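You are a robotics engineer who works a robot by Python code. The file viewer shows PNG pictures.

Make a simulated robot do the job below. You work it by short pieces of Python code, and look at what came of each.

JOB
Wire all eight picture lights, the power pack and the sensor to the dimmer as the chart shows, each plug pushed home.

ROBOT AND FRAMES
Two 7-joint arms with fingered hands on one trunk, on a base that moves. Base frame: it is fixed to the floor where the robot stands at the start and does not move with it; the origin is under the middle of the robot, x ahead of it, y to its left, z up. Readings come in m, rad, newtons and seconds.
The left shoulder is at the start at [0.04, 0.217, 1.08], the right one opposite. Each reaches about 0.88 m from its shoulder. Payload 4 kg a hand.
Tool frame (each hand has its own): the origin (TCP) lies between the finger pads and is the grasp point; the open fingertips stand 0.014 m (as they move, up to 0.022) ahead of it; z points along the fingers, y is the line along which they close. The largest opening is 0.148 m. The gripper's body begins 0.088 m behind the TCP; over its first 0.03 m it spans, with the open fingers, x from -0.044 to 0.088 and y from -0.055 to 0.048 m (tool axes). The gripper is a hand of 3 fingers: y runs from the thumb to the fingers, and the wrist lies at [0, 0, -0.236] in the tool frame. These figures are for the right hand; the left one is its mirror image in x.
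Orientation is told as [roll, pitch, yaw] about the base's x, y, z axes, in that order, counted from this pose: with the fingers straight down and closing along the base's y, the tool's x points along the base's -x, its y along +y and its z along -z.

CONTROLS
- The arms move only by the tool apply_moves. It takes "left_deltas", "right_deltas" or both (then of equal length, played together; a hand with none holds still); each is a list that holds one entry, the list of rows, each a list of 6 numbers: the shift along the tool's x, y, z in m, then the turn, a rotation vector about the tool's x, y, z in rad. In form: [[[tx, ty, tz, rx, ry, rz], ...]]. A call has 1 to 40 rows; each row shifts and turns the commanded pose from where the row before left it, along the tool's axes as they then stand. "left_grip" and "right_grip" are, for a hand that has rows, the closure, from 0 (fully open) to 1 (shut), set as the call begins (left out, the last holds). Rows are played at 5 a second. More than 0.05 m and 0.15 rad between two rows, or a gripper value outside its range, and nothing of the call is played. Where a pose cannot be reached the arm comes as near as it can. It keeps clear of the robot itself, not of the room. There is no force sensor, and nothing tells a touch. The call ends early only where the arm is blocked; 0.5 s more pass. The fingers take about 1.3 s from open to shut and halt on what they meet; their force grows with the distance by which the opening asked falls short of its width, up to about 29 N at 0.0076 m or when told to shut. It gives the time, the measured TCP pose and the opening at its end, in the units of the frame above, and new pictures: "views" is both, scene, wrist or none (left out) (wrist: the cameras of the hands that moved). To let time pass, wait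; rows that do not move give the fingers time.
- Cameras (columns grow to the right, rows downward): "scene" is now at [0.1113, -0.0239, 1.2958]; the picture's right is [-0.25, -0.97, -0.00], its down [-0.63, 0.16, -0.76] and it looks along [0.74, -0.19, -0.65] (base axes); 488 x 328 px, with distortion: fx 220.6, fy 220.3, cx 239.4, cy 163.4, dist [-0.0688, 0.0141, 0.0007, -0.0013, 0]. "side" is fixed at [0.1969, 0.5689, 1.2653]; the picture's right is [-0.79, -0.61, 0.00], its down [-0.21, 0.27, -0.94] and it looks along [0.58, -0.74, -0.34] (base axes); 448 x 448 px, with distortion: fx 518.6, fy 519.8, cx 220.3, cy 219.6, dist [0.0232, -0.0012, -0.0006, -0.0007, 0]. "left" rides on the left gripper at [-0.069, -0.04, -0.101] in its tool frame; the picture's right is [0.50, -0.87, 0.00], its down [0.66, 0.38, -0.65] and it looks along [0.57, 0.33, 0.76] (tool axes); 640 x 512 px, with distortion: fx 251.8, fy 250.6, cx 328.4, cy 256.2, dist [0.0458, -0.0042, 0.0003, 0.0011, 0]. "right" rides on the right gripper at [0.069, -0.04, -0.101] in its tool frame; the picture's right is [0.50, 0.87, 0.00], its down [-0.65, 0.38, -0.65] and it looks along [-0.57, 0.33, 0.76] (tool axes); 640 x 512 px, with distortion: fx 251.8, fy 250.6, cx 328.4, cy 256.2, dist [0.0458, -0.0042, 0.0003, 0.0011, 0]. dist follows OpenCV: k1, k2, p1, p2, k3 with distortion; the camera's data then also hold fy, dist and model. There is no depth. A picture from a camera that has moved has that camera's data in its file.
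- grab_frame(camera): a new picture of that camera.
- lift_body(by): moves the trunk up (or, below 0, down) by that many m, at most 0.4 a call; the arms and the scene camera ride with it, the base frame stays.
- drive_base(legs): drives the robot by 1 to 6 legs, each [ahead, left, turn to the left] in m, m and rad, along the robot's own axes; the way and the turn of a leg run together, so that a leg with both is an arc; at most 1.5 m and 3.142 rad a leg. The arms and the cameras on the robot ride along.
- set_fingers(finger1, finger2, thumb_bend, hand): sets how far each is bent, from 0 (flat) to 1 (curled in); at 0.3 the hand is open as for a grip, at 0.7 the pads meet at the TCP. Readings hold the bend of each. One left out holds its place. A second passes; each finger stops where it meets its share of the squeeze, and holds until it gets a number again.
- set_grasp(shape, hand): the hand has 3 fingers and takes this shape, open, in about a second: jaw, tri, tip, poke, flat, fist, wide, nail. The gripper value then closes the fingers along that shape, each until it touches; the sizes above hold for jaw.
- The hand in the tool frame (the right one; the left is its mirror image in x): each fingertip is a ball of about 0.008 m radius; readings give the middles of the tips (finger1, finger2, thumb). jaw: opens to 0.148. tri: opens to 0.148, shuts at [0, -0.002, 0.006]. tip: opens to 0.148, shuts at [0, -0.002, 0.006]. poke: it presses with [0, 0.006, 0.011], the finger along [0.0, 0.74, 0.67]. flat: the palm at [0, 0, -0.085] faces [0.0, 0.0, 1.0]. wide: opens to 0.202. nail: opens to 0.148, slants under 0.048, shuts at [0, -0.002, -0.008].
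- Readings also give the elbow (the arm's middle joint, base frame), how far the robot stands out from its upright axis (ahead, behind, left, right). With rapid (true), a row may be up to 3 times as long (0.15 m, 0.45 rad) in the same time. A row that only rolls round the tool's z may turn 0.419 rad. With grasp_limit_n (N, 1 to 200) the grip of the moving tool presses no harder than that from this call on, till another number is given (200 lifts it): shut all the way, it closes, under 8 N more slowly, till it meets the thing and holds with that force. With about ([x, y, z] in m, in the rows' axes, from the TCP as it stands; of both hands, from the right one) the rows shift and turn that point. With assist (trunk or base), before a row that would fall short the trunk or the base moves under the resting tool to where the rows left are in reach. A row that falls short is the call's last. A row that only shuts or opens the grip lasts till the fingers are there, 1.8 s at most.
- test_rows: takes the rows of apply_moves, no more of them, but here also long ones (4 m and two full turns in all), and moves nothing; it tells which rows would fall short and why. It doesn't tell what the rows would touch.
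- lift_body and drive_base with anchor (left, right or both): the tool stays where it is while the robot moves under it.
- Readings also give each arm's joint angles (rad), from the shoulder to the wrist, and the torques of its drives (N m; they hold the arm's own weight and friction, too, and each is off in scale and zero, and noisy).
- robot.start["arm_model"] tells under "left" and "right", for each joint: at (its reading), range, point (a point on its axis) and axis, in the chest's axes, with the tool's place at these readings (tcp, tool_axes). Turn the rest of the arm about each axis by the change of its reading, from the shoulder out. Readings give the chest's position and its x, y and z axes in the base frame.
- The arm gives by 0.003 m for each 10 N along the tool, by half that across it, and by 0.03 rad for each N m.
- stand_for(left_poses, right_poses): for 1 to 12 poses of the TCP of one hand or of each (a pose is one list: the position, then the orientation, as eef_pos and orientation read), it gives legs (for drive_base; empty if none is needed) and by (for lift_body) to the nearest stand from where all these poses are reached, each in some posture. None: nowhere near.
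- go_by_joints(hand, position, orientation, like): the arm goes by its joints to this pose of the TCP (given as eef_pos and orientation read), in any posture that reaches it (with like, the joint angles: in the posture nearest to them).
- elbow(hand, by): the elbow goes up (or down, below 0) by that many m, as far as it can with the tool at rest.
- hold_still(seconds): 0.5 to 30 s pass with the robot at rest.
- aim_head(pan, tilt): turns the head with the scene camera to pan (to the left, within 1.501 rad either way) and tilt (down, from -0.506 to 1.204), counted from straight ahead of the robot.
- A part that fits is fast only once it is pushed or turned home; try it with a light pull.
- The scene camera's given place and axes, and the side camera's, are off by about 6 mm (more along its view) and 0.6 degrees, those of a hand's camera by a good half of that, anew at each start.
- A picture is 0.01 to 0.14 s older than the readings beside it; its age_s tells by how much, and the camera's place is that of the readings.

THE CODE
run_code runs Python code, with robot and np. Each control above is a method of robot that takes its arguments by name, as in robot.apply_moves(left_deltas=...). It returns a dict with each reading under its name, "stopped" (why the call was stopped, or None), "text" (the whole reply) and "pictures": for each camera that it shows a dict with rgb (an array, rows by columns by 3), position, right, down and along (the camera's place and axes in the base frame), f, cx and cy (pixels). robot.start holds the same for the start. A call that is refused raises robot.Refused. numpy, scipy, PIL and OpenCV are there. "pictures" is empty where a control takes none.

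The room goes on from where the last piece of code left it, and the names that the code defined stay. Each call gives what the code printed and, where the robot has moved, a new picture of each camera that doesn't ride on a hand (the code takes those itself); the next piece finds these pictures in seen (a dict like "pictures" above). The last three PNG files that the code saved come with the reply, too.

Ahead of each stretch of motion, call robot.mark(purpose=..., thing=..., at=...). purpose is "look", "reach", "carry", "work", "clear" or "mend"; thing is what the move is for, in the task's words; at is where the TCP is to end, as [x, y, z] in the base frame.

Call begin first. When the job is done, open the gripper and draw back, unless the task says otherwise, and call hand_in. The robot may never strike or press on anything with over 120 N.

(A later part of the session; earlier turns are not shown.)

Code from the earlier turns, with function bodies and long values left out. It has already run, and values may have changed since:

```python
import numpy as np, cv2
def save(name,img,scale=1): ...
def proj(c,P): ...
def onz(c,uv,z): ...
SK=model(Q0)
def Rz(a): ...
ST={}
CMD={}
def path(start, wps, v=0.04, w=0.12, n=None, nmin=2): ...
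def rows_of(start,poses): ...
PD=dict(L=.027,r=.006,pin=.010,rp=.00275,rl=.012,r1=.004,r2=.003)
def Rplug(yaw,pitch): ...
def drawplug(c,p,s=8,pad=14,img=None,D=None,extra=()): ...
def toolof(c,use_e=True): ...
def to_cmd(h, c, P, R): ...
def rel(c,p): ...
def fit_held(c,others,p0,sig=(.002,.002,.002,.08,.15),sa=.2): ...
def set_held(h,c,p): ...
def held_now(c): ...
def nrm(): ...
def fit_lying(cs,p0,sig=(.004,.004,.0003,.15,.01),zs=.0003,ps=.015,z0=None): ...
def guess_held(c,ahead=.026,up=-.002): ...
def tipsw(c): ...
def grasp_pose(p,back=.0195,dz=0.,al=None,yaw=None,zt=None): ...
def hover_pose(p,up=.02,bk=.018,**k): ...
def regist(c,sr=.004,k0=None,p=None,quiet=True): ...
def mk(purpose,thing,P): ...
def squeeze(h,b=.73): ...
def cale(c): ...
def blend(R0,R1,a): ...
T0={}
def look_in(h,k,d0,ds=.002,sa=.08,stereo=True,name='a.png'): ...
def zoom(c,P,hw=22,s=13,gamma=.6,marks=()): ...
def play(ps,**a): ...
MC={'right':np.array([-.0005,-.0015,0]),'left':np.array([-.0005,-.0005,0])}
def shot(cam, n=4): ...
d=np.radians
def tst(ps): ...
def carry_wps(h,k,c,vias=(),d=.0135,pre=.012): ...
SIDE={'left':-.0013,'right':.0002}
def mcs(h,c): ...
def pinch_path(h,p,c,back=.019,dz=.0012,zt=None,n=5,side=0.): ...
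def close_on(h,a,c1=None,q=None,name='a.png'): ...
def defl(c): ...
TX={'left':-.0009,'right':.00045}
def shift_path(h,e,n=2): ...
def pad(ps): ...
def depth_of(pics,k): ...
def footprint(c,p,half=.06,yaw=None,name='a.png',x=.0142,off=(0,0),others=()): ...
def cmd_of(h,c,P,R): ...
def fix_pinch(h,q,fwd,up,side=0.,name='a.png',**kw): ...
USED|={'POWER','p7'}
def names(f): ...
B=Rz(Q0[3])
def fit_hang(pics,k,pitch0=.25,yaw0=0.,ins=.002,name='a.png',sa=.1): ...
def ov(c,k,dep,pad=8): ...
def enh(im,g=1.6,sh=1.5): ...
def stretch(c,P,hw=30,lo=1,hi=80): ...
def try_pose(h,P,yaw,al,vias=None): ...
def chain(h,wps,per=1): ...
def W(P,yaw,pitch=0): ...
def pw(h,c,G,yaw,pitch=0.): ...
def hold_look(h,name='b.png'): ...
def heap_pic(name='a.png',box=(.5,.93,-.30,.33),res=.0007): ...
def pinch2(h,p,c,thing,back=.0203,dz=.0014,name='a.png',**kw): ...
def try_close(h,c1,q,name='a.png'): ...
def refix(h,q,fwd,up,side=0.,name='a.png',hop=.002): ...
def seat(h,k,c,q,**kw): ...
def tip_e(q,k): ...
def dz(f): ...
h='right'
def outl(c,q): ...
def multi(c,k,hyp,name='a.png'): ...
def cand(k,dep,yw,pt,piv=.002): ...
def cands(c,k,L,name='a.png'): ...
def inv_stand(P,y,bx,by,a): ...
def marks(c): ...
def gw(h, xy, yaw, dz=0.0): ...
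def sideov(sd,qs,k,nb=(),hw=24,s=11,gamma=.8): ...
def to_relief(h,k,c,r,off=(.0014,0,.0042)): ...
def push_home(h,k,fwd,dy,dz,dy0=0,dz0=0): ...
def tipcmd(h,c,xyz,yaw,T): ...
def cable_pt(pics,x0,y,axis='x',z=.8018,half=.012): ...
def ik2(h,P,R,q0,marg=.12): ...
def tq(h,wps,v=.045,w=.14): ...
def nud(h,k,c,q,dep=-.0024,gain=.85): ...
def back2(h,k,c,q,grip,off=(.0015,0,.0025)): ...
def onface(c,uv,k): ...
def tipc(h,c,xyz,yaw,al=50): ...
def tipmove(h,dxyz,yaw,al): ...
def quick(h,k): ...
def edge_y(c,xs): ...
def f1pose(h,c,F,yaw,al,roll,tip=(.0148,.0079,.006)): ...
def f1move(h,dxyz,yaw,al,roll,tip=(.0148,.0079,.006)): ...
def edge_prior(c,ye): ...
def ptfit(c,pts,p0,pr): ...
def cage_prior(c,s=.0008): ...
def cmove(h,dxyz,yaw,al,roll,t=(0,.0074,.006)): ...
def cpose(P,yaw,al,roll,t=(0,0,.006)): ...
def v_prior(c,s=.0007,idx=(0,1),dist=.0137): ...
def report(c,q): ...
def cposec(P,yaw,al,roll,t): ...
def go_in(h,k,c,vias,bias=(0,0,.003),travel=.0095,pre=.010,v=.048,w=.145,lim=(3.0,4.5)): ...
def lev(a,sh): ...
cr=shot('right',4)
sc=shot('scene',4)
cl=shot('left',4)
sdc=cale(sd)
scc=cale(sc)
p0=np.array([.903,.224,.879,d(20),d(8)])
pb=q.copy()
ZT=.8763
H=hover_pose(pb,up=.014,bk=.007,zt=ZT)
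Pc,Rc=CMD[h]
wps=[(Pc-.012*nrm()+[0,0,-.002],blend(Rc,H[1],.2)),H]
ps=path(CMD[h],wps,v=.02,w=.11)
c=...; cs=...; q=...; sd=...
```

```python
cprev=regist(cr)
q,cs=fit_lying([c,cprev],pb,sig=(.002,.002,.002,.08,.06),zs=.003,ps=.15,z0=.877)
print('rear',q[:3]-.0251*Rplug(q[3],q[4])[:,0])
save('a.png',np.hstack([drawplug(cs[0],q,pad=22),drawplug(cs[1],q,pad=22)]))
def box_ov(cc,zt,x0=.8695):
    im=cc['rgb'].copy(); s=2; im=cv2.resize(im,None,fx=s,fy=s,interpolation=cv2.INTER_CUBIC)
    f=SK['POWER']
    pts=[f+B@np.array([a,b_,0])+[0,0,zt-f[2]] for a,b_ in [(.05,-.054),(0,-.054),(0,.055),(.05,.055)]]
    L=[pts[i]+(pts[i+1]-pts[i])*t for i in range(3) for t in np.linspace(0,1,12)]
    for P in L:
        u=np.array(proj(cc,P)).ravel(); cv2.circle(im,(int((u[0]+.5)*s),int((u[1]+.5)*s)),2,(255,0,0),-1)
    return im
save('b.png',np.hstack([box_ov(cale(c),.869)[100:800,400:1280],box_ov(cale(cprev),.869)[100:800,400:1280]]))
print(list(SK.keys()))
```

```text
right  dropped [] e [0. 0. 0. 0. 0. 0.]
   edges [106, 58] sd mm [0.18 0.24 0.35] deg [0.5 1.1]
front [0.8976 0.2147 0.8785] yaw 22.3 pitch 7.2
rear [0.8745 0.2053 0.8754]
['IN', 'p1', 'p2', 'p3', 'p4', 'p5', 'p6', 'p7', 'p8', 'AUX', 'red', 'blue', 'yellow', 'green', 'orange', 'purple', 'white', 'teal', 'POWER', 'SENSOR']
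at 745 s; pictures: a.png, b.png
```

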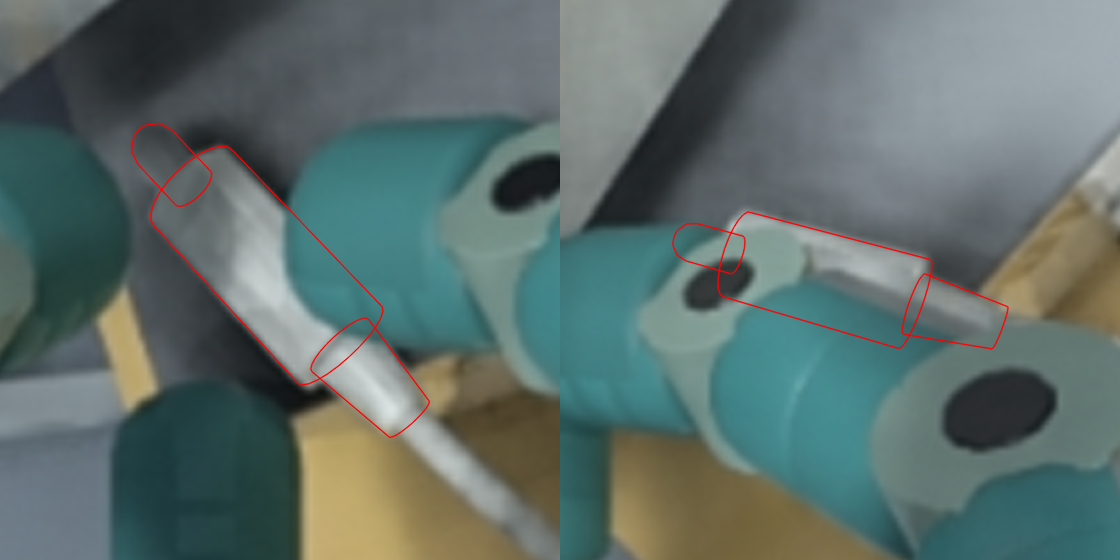

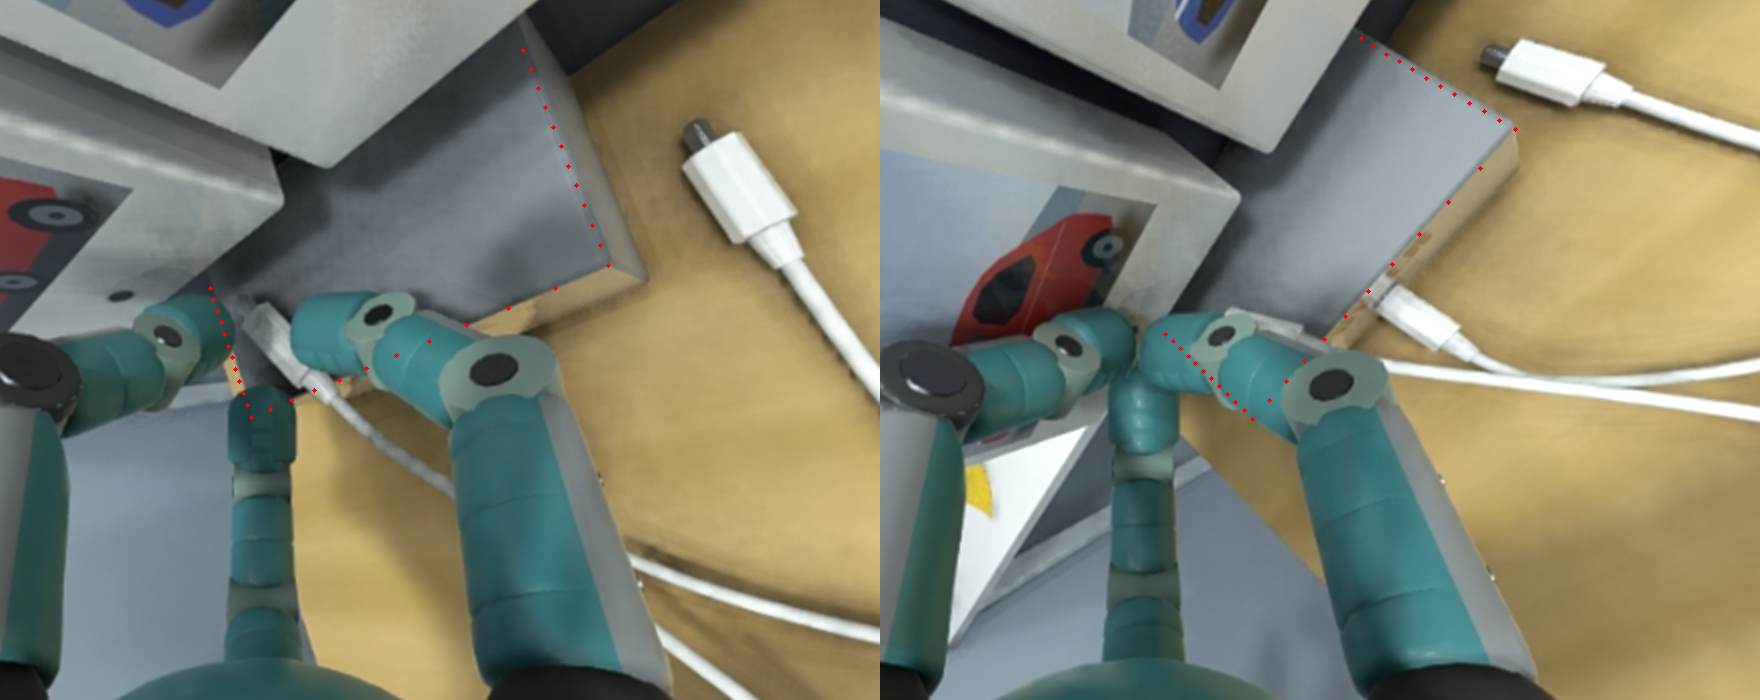

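```python
pb=q.copy()
ps=pinch_path(h,pb,c,back=.0198,dz=.0004,zt=.8757,n=4)
mk('reach','red light plug',ps[-1][0])
play({h:ps},right_grip=.89)
c1=regist(shot(h,4))
q1,cs=fit_lying([c1],pb,sig=(.001,.001,.001,.05,.06),zs=.001,ps=.15,z0=pb[2])
def ev(c1,q1):
    Pt,Rt=toolof(c1); G=Pt+Rt@[SIDE[h],.0074,.006]
    Rp=Rplug(q1[3],q1[4]); e=(q1[:3]-G)@Rp*1e3
    print('behind %.1f side %.1f tips above axis %.1f defl %.1f'%(e[0],e[1],-e[2],defl(c1)),'G',np.round(G,4),'m-c',np.round(mcs(h,c1)*1e3,1))
ev(c1,q1); ev(c1,pb)
save('a.png',drawplug(cs[0],q1,pad=18))
```

```text
settled m-c [ 0.3 -0.7 -1.2]
  right t=746.1 m-c [ 1.4 -2.8  1.8] q [ 1.52  0.26 -1.85  1.48  0.95 -1.21 -1.3 ]
   right  dropped [] e [0. 0. 0. 0. 0. 0.]
   edges [71] sd mm [0.28 0.54 0.71] deg [1.  1.7]
front [0.8995 0.2145 0.877 ] yaw 23.7 pitch -0.3
behind 20.1 side -1.5 tips above axis 0.1 defl 2.1 G [0.8806 0.2077 0.8772] m-c [ 1.2 -0.4  1.4]
behind 18.4 side 0.0 tips above axis 1.0 defl 2.1 G [0.8806 0.2077 0.8772] m-c [ 1.2 -0.4  1.4]
at 746 s; pictures: scene, side, a.png
```

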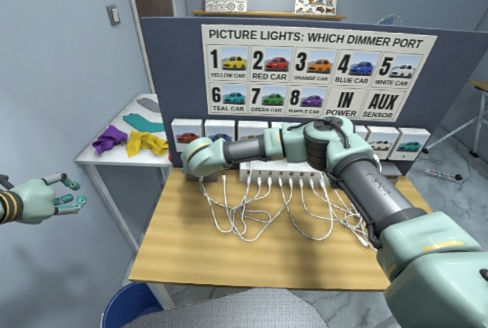

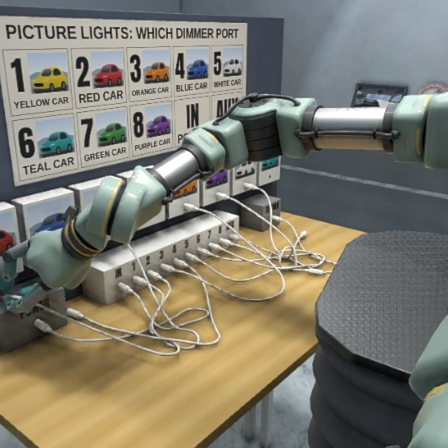

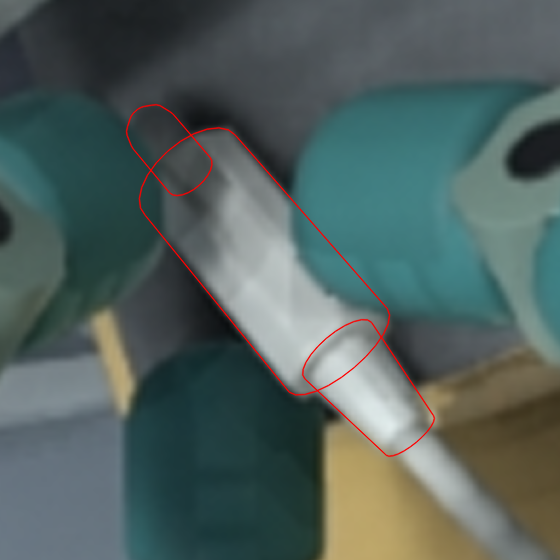

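```python
c,q=close_on(h,.0205)
print(rel(c,q), mcs(h,c))
dz('held_prior'); dz('held_now'); dz('set_held'); dz('tool_for'); dz('mcs'); dz('toolof')
```

```text
tips [[12.2, 3.7, 6.8], [-11.4, 3.8, 6.2], [1.1, -16.3, 6.5]]
   right  dropped [] e [0. 0. 0. 0. 0. 0.]
   edges [57] sd mm [0.26 0.51 0.71] deg [1.  1.6]
front [0.9017 0.2149 0.8749] yaw 21.8 pitch -0.9 | ahead 20.9 side 0.2 up -3.3 | alpha 50.7 yaw-in-hand 0.6
  after squeeze: defl 4.7
ahead 20.9 side 0.2 up -3.3 | alpha 50.7 yaw-in-hand 0.6 [ 0.0003 -0.0016  0.0002]
held_prior (c, p0, sa=0.12) p0 sa G R s0 pinch_of c CALL UNPACK_SEQUENCE =>G; =>R; c 'cam' BINARY_SUBSCR =>h; 0.5 SIDE h BINARY_SUBSCR * 0.5 TX h BINARY_SUBSCR c 'tips' BINARY_SUBSCR None 2 BUILD_SLICE 0 BUILD_TUPLE BINARY_SUBSCR mean|self CALL - * + =>s0; G R p0 s0 sa BUILD_TUPLE <code object pr at 0x7f0a297e5c30, file "<string>", line 5> MAKE_FUNCTION closure =>pr; pr RETURN_VALUE
held_now (c) toolof c CALL UNPACK_SEQUENCE =>P, R; HELD c 'cam' BINARY_SUBSCR BINARY_SUBSCR UNPACK_SEQUENCE =>t, x; R, x @ =>X; np r_ P, R t @ + np arctan2|self X 1 BINARY_SUBSCR X 0 BINARY_SUBSCR CALL np arcsin|self X 2 BINARY_SUBSCR CALL BUILD_TUPLE BINARY_SUBSCR RETURN_VALUE
set_held (h, c, p) toolof c CALL UNPACK_SEQUENCE =>P, R; R T p None 3 BINARY_SLICE P - @ R T Rplug p 3 BINARY_SUBSCR p 4 BINARY_SUBSCR CALL None None BUILD_SLICE 0 BUILD_TUPLE BINARY_SUBSCR @ BUILD_TUPLE HELD h =>; None
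tool_for (h, front, yaw, pitch=0.0, roll=0.0) HELD h BINARY_SUBSCR UNPACK_SEQUENCE =>t, x; np array|self BUILD_LIST (-1.0, 0, 0) LIST_EXTEND CALL =>e2, e2; x, x e2 @ * - =>e2, e2; np linalg norm|self e2 CALL /= =>e2; np stack|self x, e2 np cross|self x, e2 CALL BUILD_LIST 1 CALL =>Ft; Rplug yaw, pitch CALL Rot from_euler|self 'x' roll CALL as_matrix|self CALL @ Ft T @ =>R; np array|self front CALL R, t @ - R BUILD_TUPLE RETURN_VALUE
mcs (h, c) toolof c False CALL 0 BINARY_SUBSCR CMD h BINARY_SUBSCR 0 BINARY_SUBSCR - RETURN_VALUE
toolof (c, use_e=True) mount c 'cam' BINARY_SUBSCR CALL UNPACK_SEQUENCE =>t, Rm; use_e TO_BOOL to L1 'e' c CONTAINS_OP to L1 adjc c, c 'e' BINARY_SUBSCR CALL to L2 c =>cc; camR cc CALL Rm T @ =>R, cc; 'position' BINARY_SUBSCR R, t @ - R BUILD_TUPLE RETURN_VALUE
at 747 s; pictures: scene, side, a.png
```

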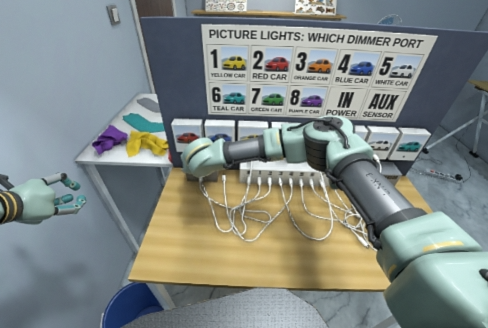

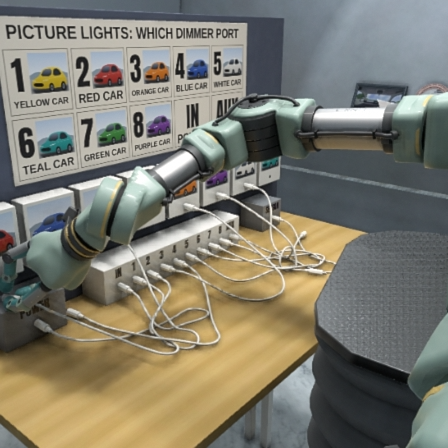

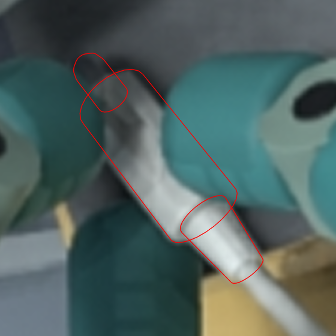

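```python
def fwd_rows(e,dists,fr):
    Pc,Rc=CMD[h]
    return [(Pc+B@np.array([a*1e-3,-e[1]*f,-e[2]*f]),Rc) for a,f in zip(dists,fr)]
def go_in2(h,k,c,vias,mcf=(.4,1.3,.6),bias=(0,-.8,1.0),gap=6.5,travel=7.0,n=None,v=.04,w=.14,run=14):
    wps=carry_wps(h,k,c,vias=vias,d=PD['pin']+gap*1e-3,pre=run*1e-3)
    b_=MC[h]+B@(np.array(bias)-np.array(mcf))*1e-3
    A=(wps[-2][0]+b_,wps[-2][1]); E=(wps[-1][0]+b_,wps[-1][1])
    mid=(A[0]+(E[0]-A[0])*.15,A[1])
    ps=path(CMD[h],wps[:-2]+[mid],v=v,w=w,n=n); m=len(ps)
    ok=lambda ps:(lambda r:np.linalg.norm(r[:,3:],axis=1).max()<.149 and np.linalg.norm(r[:,:3],axis=1).max()<.0495)(np.array(rows_of(CMD[h],ps)))
    while not ok(ps):
        m+=1; ps=path(CMD[h],wps[:-2]+[mid],v=v,w=w,n=m)
    ps=ps+[(A[0]+(E[0]-A[0])*a,A[1]) for a in (.62,1.0)]
    if not tst({h:ps}): return c,None
    mk('carry',k+' plug',E[0]); t0=ST['time_s']
    play({h:ps})
    c,q,cs=quick(h,k); e=tip_e(q,k); LOG=[(cs[0],q)]
    print('  m-c',np.round(mcs(h,c)@B*1e3,1))
    g=-e[0]*1e3
    if max(abs(e[1]),abs(e[2]))>.0016:
        play({h:fwd_rows(e,[(g-2.2)*.55,g-2.2],[.7,1.0])})
        c,q,cs=quick(h,k); e=tip_e(q,k); g=-e[0]*1e3; LOG.append((cs[0],q))
        print('  m-c',np.round(mcs(h,c)@B*1e3,1))
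        if max(abs(e[1]),abs(e[2]))>.0022:
            play({h:shift_path(h,np.r_[0,-e[1:]],1)}); e=e*[1,0,0]
        ds=[g*.4,g*.9]; fr=[.8,1]
    else:
        ds=[g*.35,g*.68,g*.97]; fr=[.6,1,1]
    ds+= [g+travel*a for a in (.25,.53,.8,1.0)]; fr+=[1]*4
    T0[h]=np.array(ST[h+'_joint torques'])
    play({h:fwd_rows(e,ds,fr)})
    print('air time %.1f'%(ST['time_s']-t0))
    c,q,os_=look_in(h,k,-.0055,stereo=False)
    print('  tips',np.round((tipsw(c)-SK[k])@B*1e3,1).tolist(),'m-c',np.round(mcs(h,c)@B*1e3,1))
    save('b.png',np.hstack([drawplug(a,b_,pad=14,extra=[SK[k]]) for a,b_ in LOG]))
    return c,q
c,q=go_in2(h,'red',c,[pw(h,c,(.873,.205,.883),19),pw(h,c,(.857,.214,.906),7)],n=5)
```

```text
7 rows: every row is in reach
right fingertips at the last pose, as now bent (base frame): [[0.87, 0.208, 0.926], [0.87, 0.231, 0.926], [0.882, 0.22, 0.941]]
  right t=749.0 m-c [ 1.6 -1.1 -0.3] q [ 1.59  0.04 -1.82  1.35  1.25 -1.7  -0.86]
   right  dropped [] e [0. 0. 0. 0. 0. 0.]
   edges [74] sd mm [0.39 0.33 0.52] deg [0.7 1.2]
   ahead 21.4 side 0.6 up -4.5 | alpha 49.6 yaw-in-hand -0.8 defl 3.6 tip [-6.3 -1.9 -1.8] yaw/pitch [1.4 1.3]
  m-c [ 0.  -1.2 -1.3]
  right t=749.7 m-c [ 2.6 -0.3 -0.9] q [ 1.59  0.04 -1.82  1.32  1.25 -1.69 -0.88]
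   right  dropped [] e [0. 0. 0. 0. 0. 0.]
   edges [68] sd mm [0.38 0.39 0.64] deg [1.  1.7]
   ahead 21.4 side 0.6 up -4.8 | alpha 49.9 yaw-in-hand -1.7 defl 1.9 tip [-0.9  1.2  0.2] yaw/pitch [2.3 1. ]
  m-c [ 1.3 -0.5 -0.7]
  right t=752.8 m-c [ 1.4  0.  -0. ] q [ 1.58  0.04 -1.81  1.29  1.24 -1.66 -0.92]
air time 5.7
   right  dropped [] e [0. 0. 0. 0. 0. 0.]
   edges [23] sd mm [0.98 0.39 0.53] deg [2.5 3.7]
   front vs red: depth -4.4 side 0.1 up 0.2 | tip side -0.1 up -0.1 | yaw -0.9 pitch -1.5
  defl -0.6 ahead 21.5 side -0.8 up -4.8 | alpha 52.4 yaw-in-hand 1.5 F -0.4 thumb gap 3.4
  tips [[-26.2, -6.1, 4.6], [-25.3, 5.3, 6.5], [-11.4, -1.3, 20.4]] m-c [ 1.2  0.5 -0.4]
at 753 s; pictures: scene, side, a.png, b.png
```

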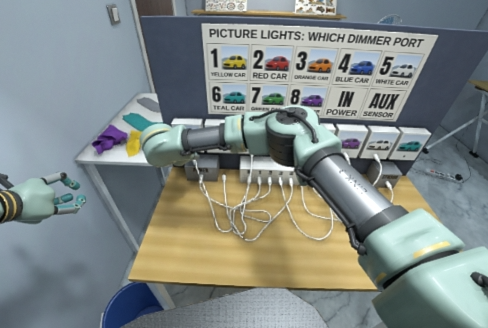

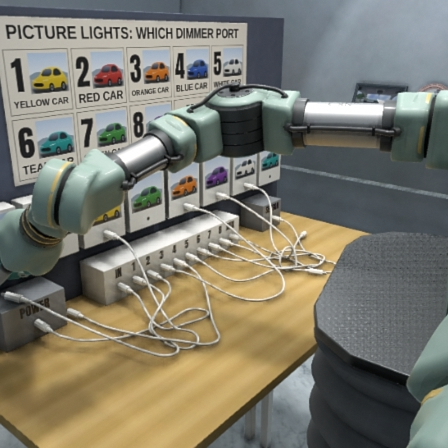

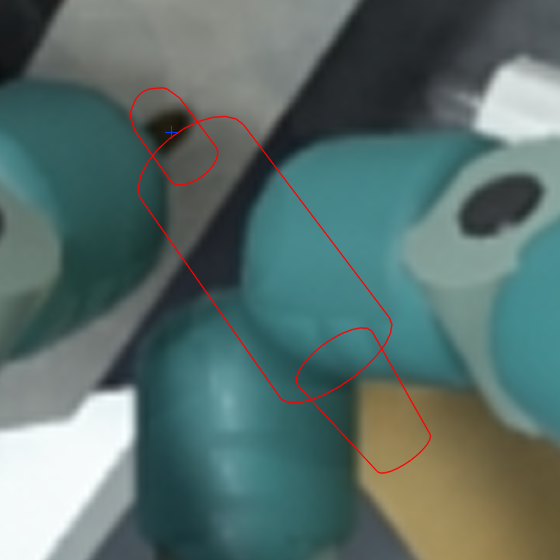

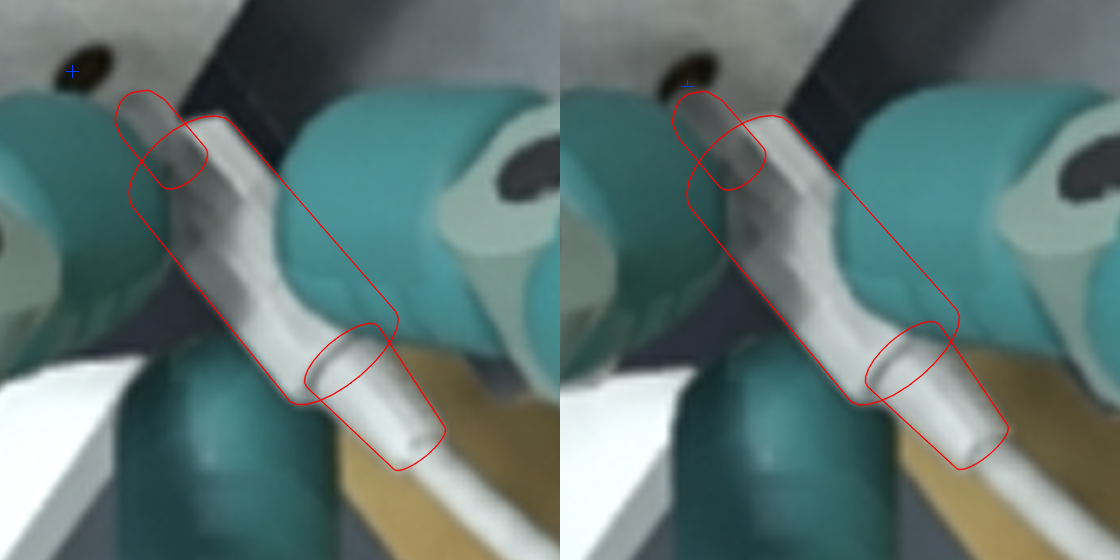

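```python
USED.discard('red')
sd=shot('side',4); cr=shot('right',4); sc=shot('scene',4)
c=regist(cr)
p0=np.array([.899,.212,.878,d(20),d(6)])
q,cs=fit_lying([c,sd],p0,sig=(.005,.005,.003,.15,.1),zs=.005,ps=.2,z0=.878)
print('rear',q[:3]-.0251*Rplug(q[3],q[4])[:,0])
save('a.png',np.hstack([drawplug(cs[0],q,pad=22),drawplug(cs[1],q,pad=22)]))
save('b.png',np.hstack([cv2.resize(sd['rgb'][230:360,0:130],(780,780),interpolation=cv2.INTER_CUBIC),cv2.resize(cr['rgb'][100:400,280:580],(780,780),interpolation=cv2.INTER_CUBIC)]))
```

```text
   right red dropped [] e [ 0.2  0.2  0.1 -0.2  0.2  0. ]
   edges [85, 44] sd mm [0.24 0.16 0.33] deg [0.4 1. ]
front [0.9007 0.2129 0.8788] yaw 23.4 pitch 5.8
rear [0.8778 0.203  0.8763]
at 753 s; pictures: a.png, b.png
```

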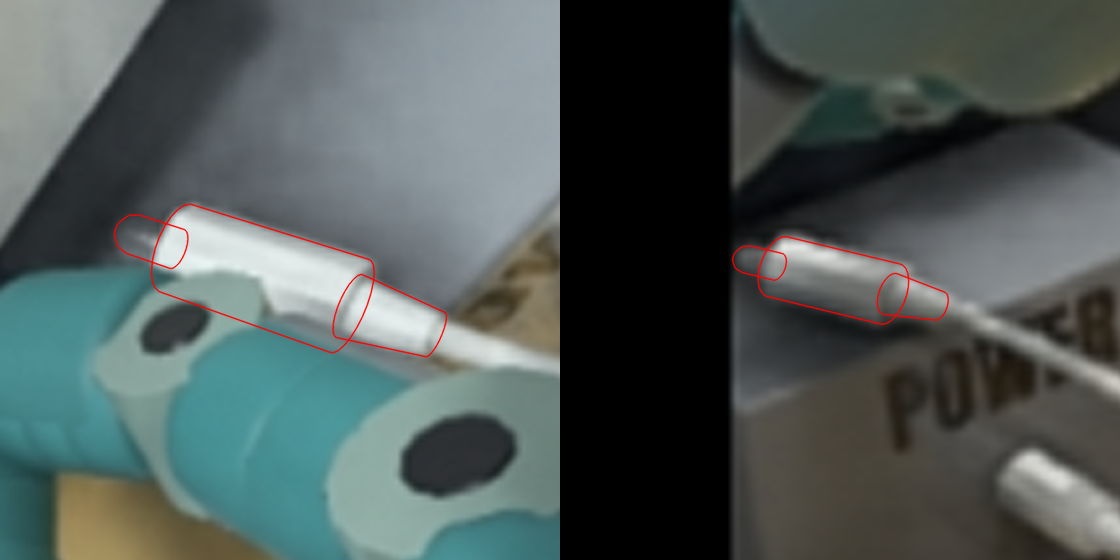

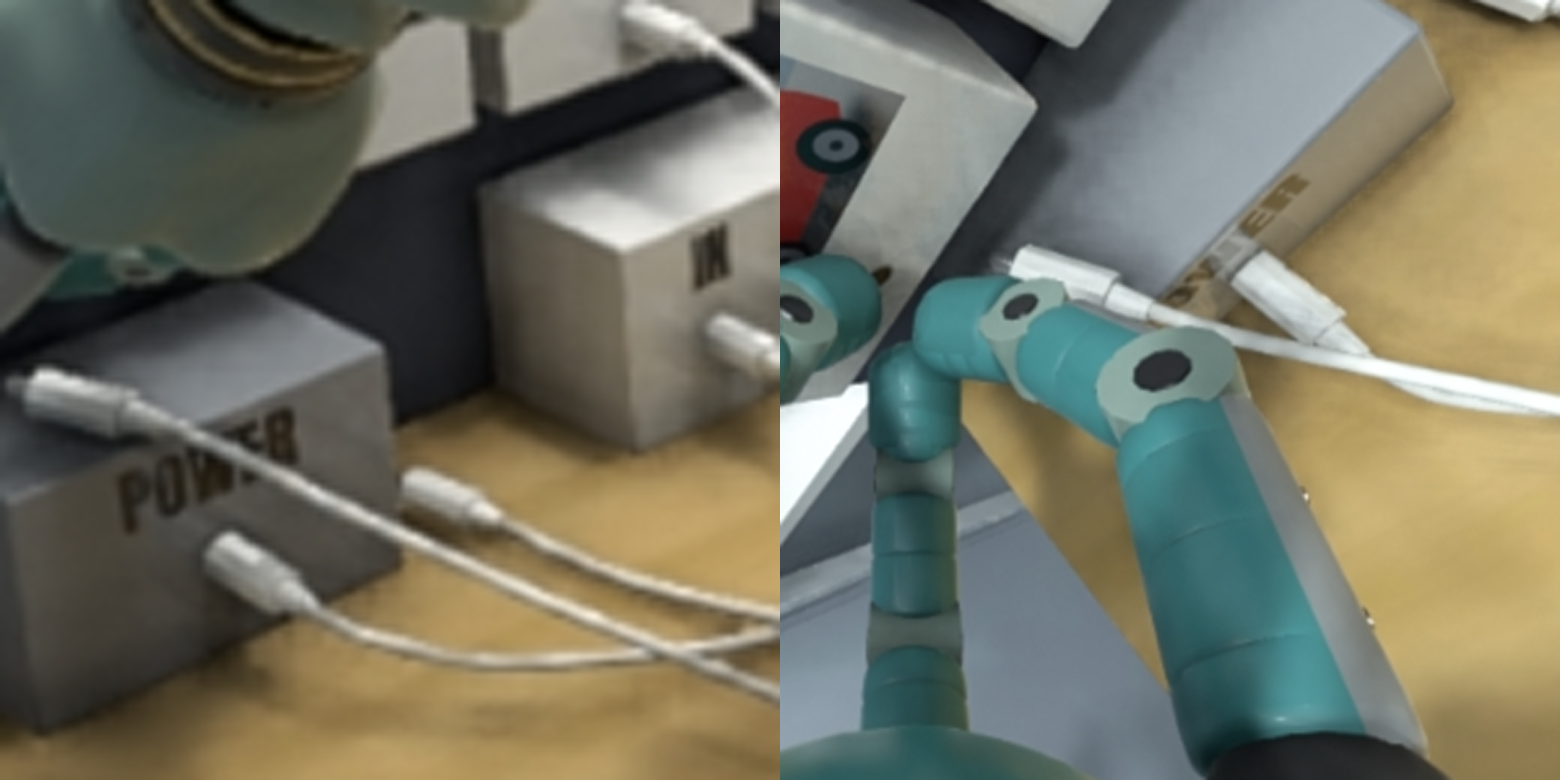

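```python
pb=q.copy()
G=grasp_pose(pb,back=.019,dz=0,zt=.8775)
G=to_cmd(h,c,*G); mc=mcs(h,c); print(mc)
G=(G[0]+mc-np.array([.0008,-.0006,.0003]),G[1])
Pc,Rc=CMD[h]
X=Rz(pb[3])[:,0]
wps=[(Pc-.011*nrm()+[0,0,-.004],blend(Rc,G[1],.2)),(G[0]+[0,0,.014]-.004*X,G[1]),G]
ps=path(CMD[h],wps,v=.016,w=.11)
print(len(ps))
if tst({h:ps}):
    mk('mend','red light plug: slide it to the edge of the power pack',G[0])
    play({h:ps},right_grip=.882)
    c1=regist(shot(h,4))
    q1,cs=fit_lying([c1],pb,sig=(.001,.001,.001,.05,.06),zs=.001,ps=.15,z0=pb[2])
    ev(c1,q1); ev(c1,pb)
    save('a.png',drawplug(cs[0],q1,pad=18))
```

```text
[ 0.0012  0.0004 -0.0004]
7
7 rows: every row is in reach
right fingertips at the last pose, as now bent (base frame): [[0.887, 0.199, 0.881], [0.883, 0.211, 0.881], [0.898, 0.21, 0.896]]
  right t=755.1 m-c [ 2.2 -0.2  0.7] q [ 1.51  0.27 -1.84  1.48  0.94 -1.19 -1.33]
   right red dropped [] e [ 0.   1.7  0.2 -0.8  0.1 -0.2]
   edges [76] sd mm [0.49 0.6  0.93] deg [2.2 3.9]
front [0.8994 0.2125 0.8769] yaw 29.0 pitch -3.1
behind 17.4 side -1.5 tips above axis 0.1 defl 1.4 G [0.8834 0.2054 0.8779] m-c [ 2.3 -1.   0.5]
behind 18.9 side 0.1 tips above axis 1.0 defl 1.4 G [0.8834 0.2054 0.8779] m-c [ 2.3 -1.   0.5]
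at 755 s; pictures: scene, side, a.png
```

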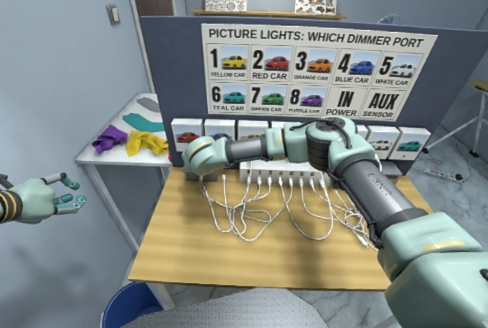

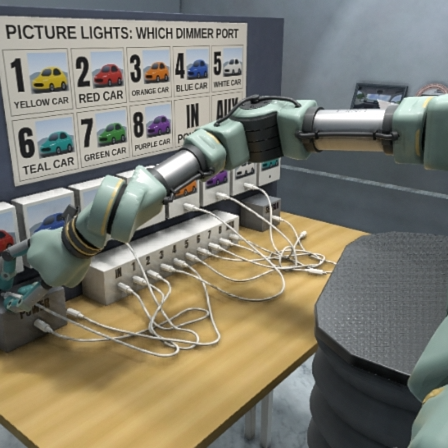

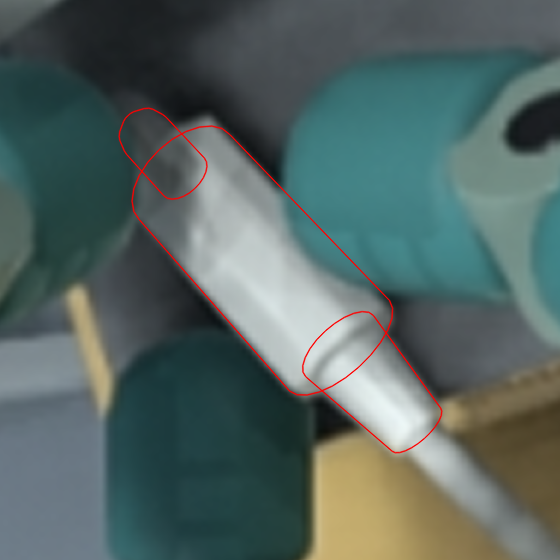

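```python
squeeze(h,.70)
c=regist(shot(h,4))
q,cs=fit_held([c],guess_held(c,.02,-.003),sig=(.0015,.0015,.0015,.04,.04),sa=.04)
set_held(h,c,q)
rear=q[:3]-.0251*Rplug(q[3],q[4])[:,0]
print('rear',rear,'inside edge',(rear-SK['POWER'])@nrm()*1e3, defl(c), mcs(h,c))
save('a.png',np.hstack([drawplug(cs[0],q,pad=18),cv2.resize(box_ov(cale(c),.8695)[400:900,500:1000],(560,560))]))
```

```text
tips [[12.3, 5.0, 8.3], [-12.5, 5.2, 7.5], [-0.6, -17.1, 6.0]]
   right red dropped [] e [ 0.6  0.2  0.2 -0.2  0.5  0. ]
Traceback (most recent call last):
  File "code468", line 3, in <module>
    q,cs=fit_held([c],guess_held(c,.02,-.003),sig=(.0015,.0015,.0015,.04,.04),sa=.04)
         ~~~~~~~~^^^^^^^^^^^^^^^^^^^^^^^^^^^^^^^^^^^^^^^^^^^^^^^^^^^^^^^^^^^^^^^^^^^^
TypeError: fit_held() missing 1 required positional argument: 'p0'
at 756 s; pictures: scene, side
```

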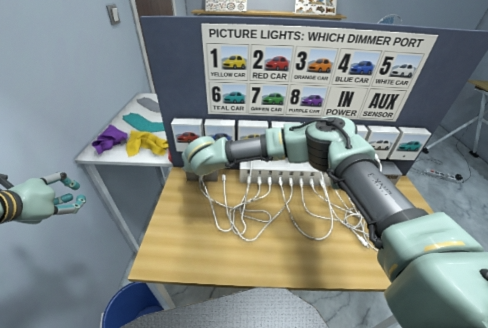

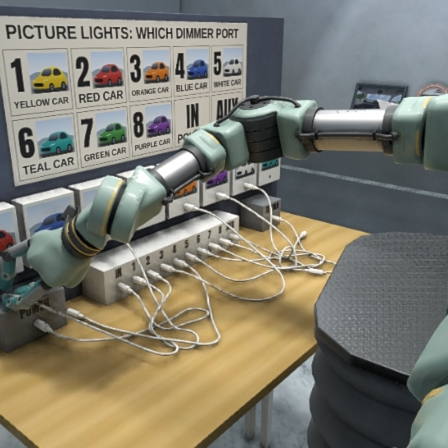

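```python
q,cs=fit_held(c,[],guess_held(c,.02,-.003),sig=(.0015,.0015,.0015,.04,.04),sa=.04)
set_held(h,c,q)
rear=q[:3]-.0251*Rplug(q[3],q[4])[:,0]
print('rear',rear,'inside edge',(rear-SK['POWER'])@nrm()*1e3, defl(c), mcs(h,c))
save('a.png',np.hstack([drawplug(cs[0],q,pad=18),cv2.resize(box_ov(cale(c),.8695)[400:900,500:1000],(560,560))]))
```

```text
edges [61] sd mm [0.31 0.49 0.73] deg [1.1 1.8]
front [0.9039 0.2157 0.875 ] yaw 24.3 pitch 0.2 | ahead 18.9 side 0.2 up -2.2 | alpha 49.9 yaw-in-hand -0.9
rear [0.881  0.2054 0.875 ] inside edge 10.991002313365732 3.9 [ 0.0015  0.0012 -0.0001]
at 756 s; pictures: a.png
```

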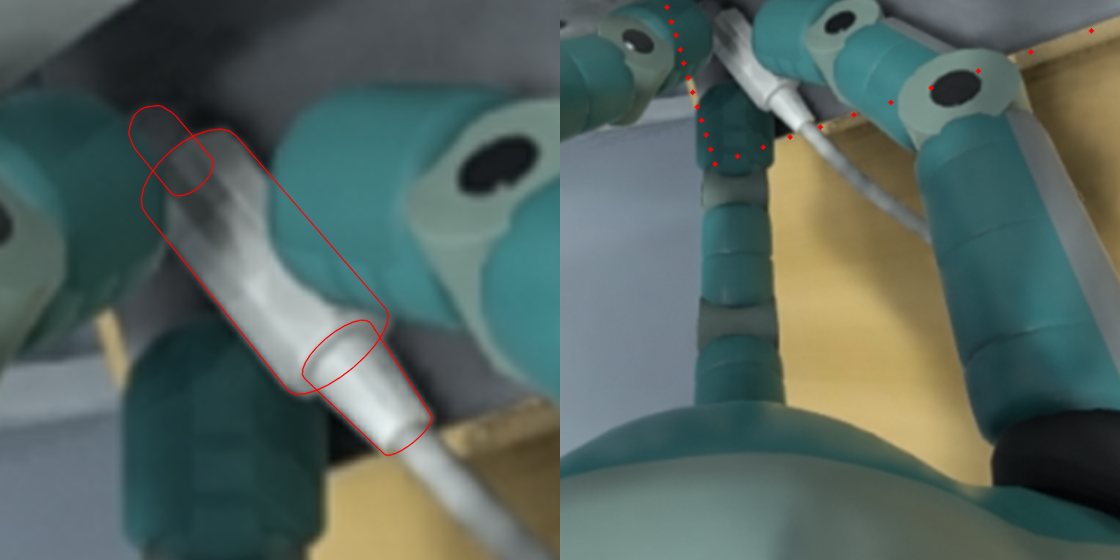

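```python
Pc,Rc=CMD[h]
t=np.array([0,.005,.006]); g=Pc+Rc@t
R2=Rz(d(-6))@Rc
g2=g+np.array([-.0112,-.0040,.0005])
ps=path(CMD[h],[(g2-R2@t,R2)],n=3)
mk('mend','red light plug: slide it to the edge of the power pack',ps[-1][0])
play({h:ps})
c=regist(shot(h,4))
q,cs=fit_held(c,[],held_now(c),sig=(.0015,.0015,.0015,.04,.04),sa=.04)
set_held(h,c,q)
rear=q[:3]-.0251*Rplug(q[3],q[4])[:,0]
print('rear',rear,'inside edge',(rear-SK['POWER'])@nrm()*1e3, defl(c), mcs(h,c))
save('a.png',np.hstack([drawplug(cs[0],q,pad=18),cv2.resize(box_ov(cale(c),.8695)[300:800,500:1000],(560,560))]))
```

```text
right t=757.1 m-c [0.9 0.  0.6] q [ 1.51  0.24 -1.83  1.51  0.98 -1.35 -1.18]
   right red dropped [] e [ 0.1  0.3  0.1 -0.2  0.1 -0.1]
   edges [75] sd mm [0.3  0.44 0.57] deg [0.8 1.3]
front [0.893  0.2095 0.8755] yaw 17.7 pitch 0.1 | ahead 19.6 side 0.6 up -3.0 | alpha 49.9 yaw-in-hand -0.3
rear [0.8691 0.2018 0.8755] inside edge -0.8409549693775528 3.6 [0.0005 0.0002 0.0004]
at 757 s; pictures: scene, side, a.png
```

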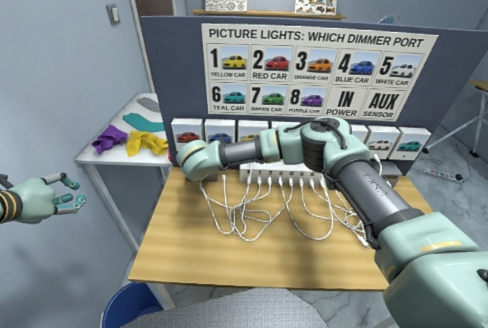

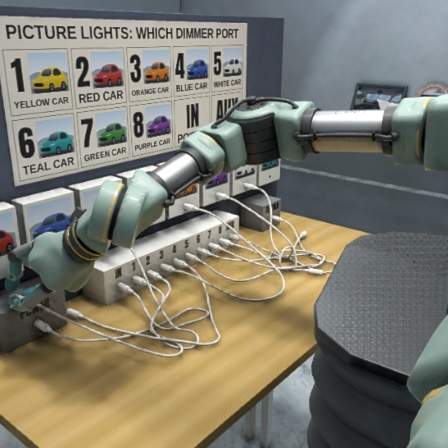

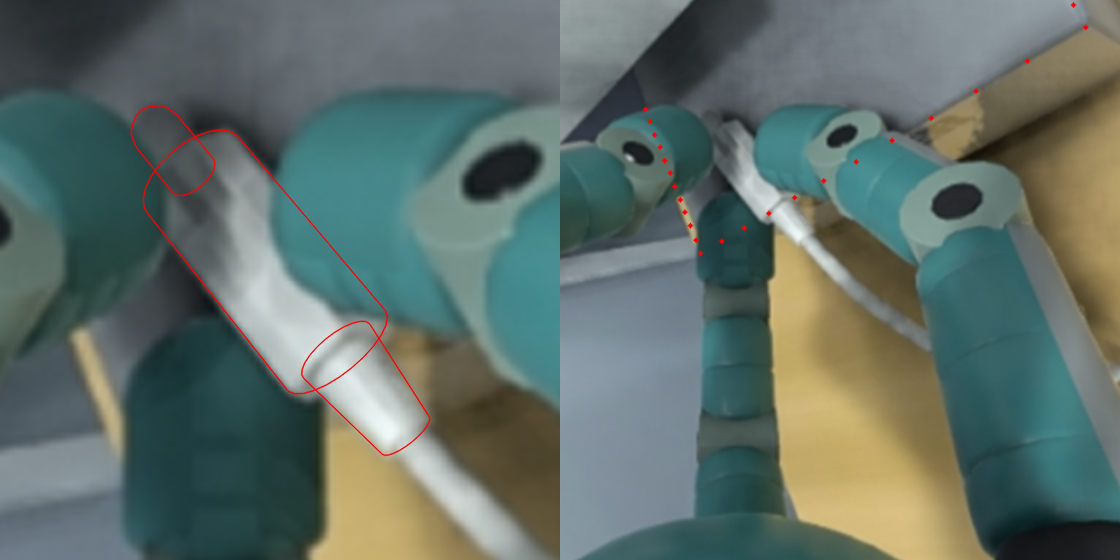

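```python
dz('pinch_pt'); dz('relief'); dz('pinch_of'); dz('tipsw'); print(SIDE,TX)
Pc,Rc=CMD[h]; X=Rz(q[3])[:,0]
pb=q.copy()
ps=[(Pc+[0,0,.0003],Rc),(Pc+[0,0,.001]-.003*X,Rc),(Pc+[0,0,.001]-.009*X,Rc),(Pc+[0,0,.0003]-.012*X,Rc)]
mk('reach','red light plug: strain relief',ps[-1][0])
play({h:ps},right_grip=.885)
c=regist(shot(h,4)); sd=shot('side',4)
q,cs=fit_lying([c],np.r_[pb[:2],.8785,d(19),d(7)],sig=(.002,.002,.002,.08,.08),zs=.002,ps=.2,z0=.8785)
rear=q[:3]-.0251*Rplug(q[3],q[4])[:,0]
print('rear',rear,'inside edge',(rear-SK['POWER'])@nrm()*1e3); ev(c,q)
save('a.png',np.hstack([drawplug(cs[0],q,pad=18),drawplug(cale(sd),q,pad=18),cv2.resize(box_ov(cale(c),.8695)[300:800,500:1000],(560,560))]))
```

```text
pinch_pt (h, c, k) toolof c CALL UNPACK_SEQUENCE =>Pt, Rt; Rz Q0 3 BINARY_SUBSCR CALL T Pt, Rt TX h BINARY_SUBSCR 0.0022 0.005 BUILD_LIST @ + SK k BINARY_SUBSCR - @ RETURN_VALUE
relief (q, k) Rz Q0 3 BINARY_SUBSCR CALL T q None 3 BINARY_SLICE 0.033 Rplug q 3 BINARY_SUBSCR q 4 BINARY_SUBSCR CALL None None BUILD_SLICE 0 BUILD_TUPLE BINARY_SUBSCR * - SK k BINARY_SUBSCR - @ RETURN_VALUE
pinch_of (c) toolof c CALL UNPACK_SEQUENCE =>P, R; P, R c 'tips' BINARY_SUBSCR None 2 BINARY_SLICE mean|self 0 CALL @ + R BUILD_TUPLE RETURN_VALUE
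tipsw (c) toolof c CALL UNPACK_SEQUENCE =>P, R; P, c 'tips' BINARY_SUBSCR R T @ + RETURN_VALUE
{'left': -0.0013, 'right': 0.0002} {'left': -0.0009, 'right': 0.00045}
  right t=758.4 m-c [ 1.7 -0.8  1.2] q [ 1.51  0.25 -1.83  1.57  0.98 -1.4  -1.14]
   right red dropped [] e [-0.2  0.5  0.  -0.4 -0.2 -0.2]
   edges [69] sd mm [0.9  0.95 2.59] deg [4.1 9.9]
front [0.8828 0.2124 0.8781] yaw 33.4 pitch 6.7
rear [0.862  0.1986 0.8752] inside edge -7.8700166661051245
behind 25.5 side -0.5 tips above axis 3.3 defl 3.1 G [0.861  0.1986 0.8785] m-c [1.2 0.  0.2]
at 758 s; pictures: scene, side, a.png
```

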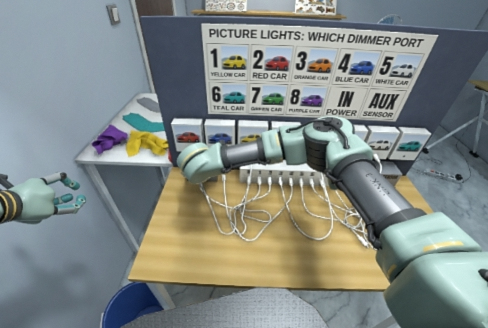

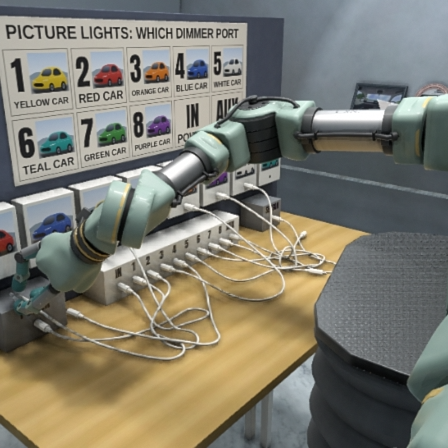

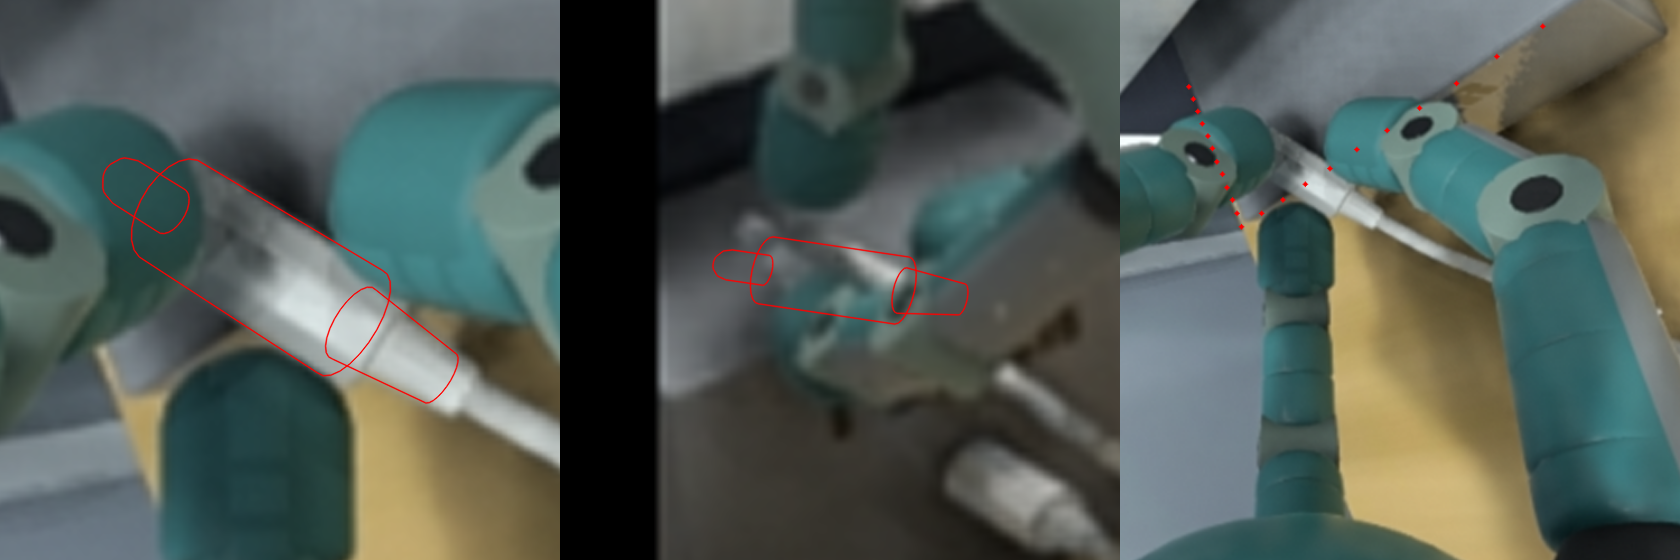

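```python
c=regist(shot(h,5)); sd=shot('side',6)
res=[]
for pt in (18,28):
    q,cs=fit_lying([c],np.r_[.883,.209,.882,d(22),d(pt)],sig=(.002,.002,.002,.08,.08),zs=.003,ps=2,z0=.882)
    res.append(q)
save('a.png',np.vstack([np.hstack([drawplug(cs[0],x,pad=18),drawplug(cale(sd),x,pad=18)]) for x in res]))
save('b.png',np.hstack([zoom(cale(c),res[1][:3]-[.015,.005,.006],hw=50,s=8),cv2.resize(sd['rgb'][260:340,0:80],(800,800),interpolation=cv2.INTER_CUBIC)]))
```

```text
right red dropped [] e [-0.2  0.5  0.  -0.4 -0.2 -0.2]
   edges [49] sd mm [0.96 1.2  1.28] deg [1.5 3.7]
front [0.8803 0.2117 0.8754] yaw 40.0 pitch -10.1
   edges [65] sd mm [2.06 3.8  4.67] deg [10.4 19.3]
front [0.8829 0.2096 0.8838] yaw 23.6 pitch 28.0
at 758 s; pictures: a.png, b.png
```

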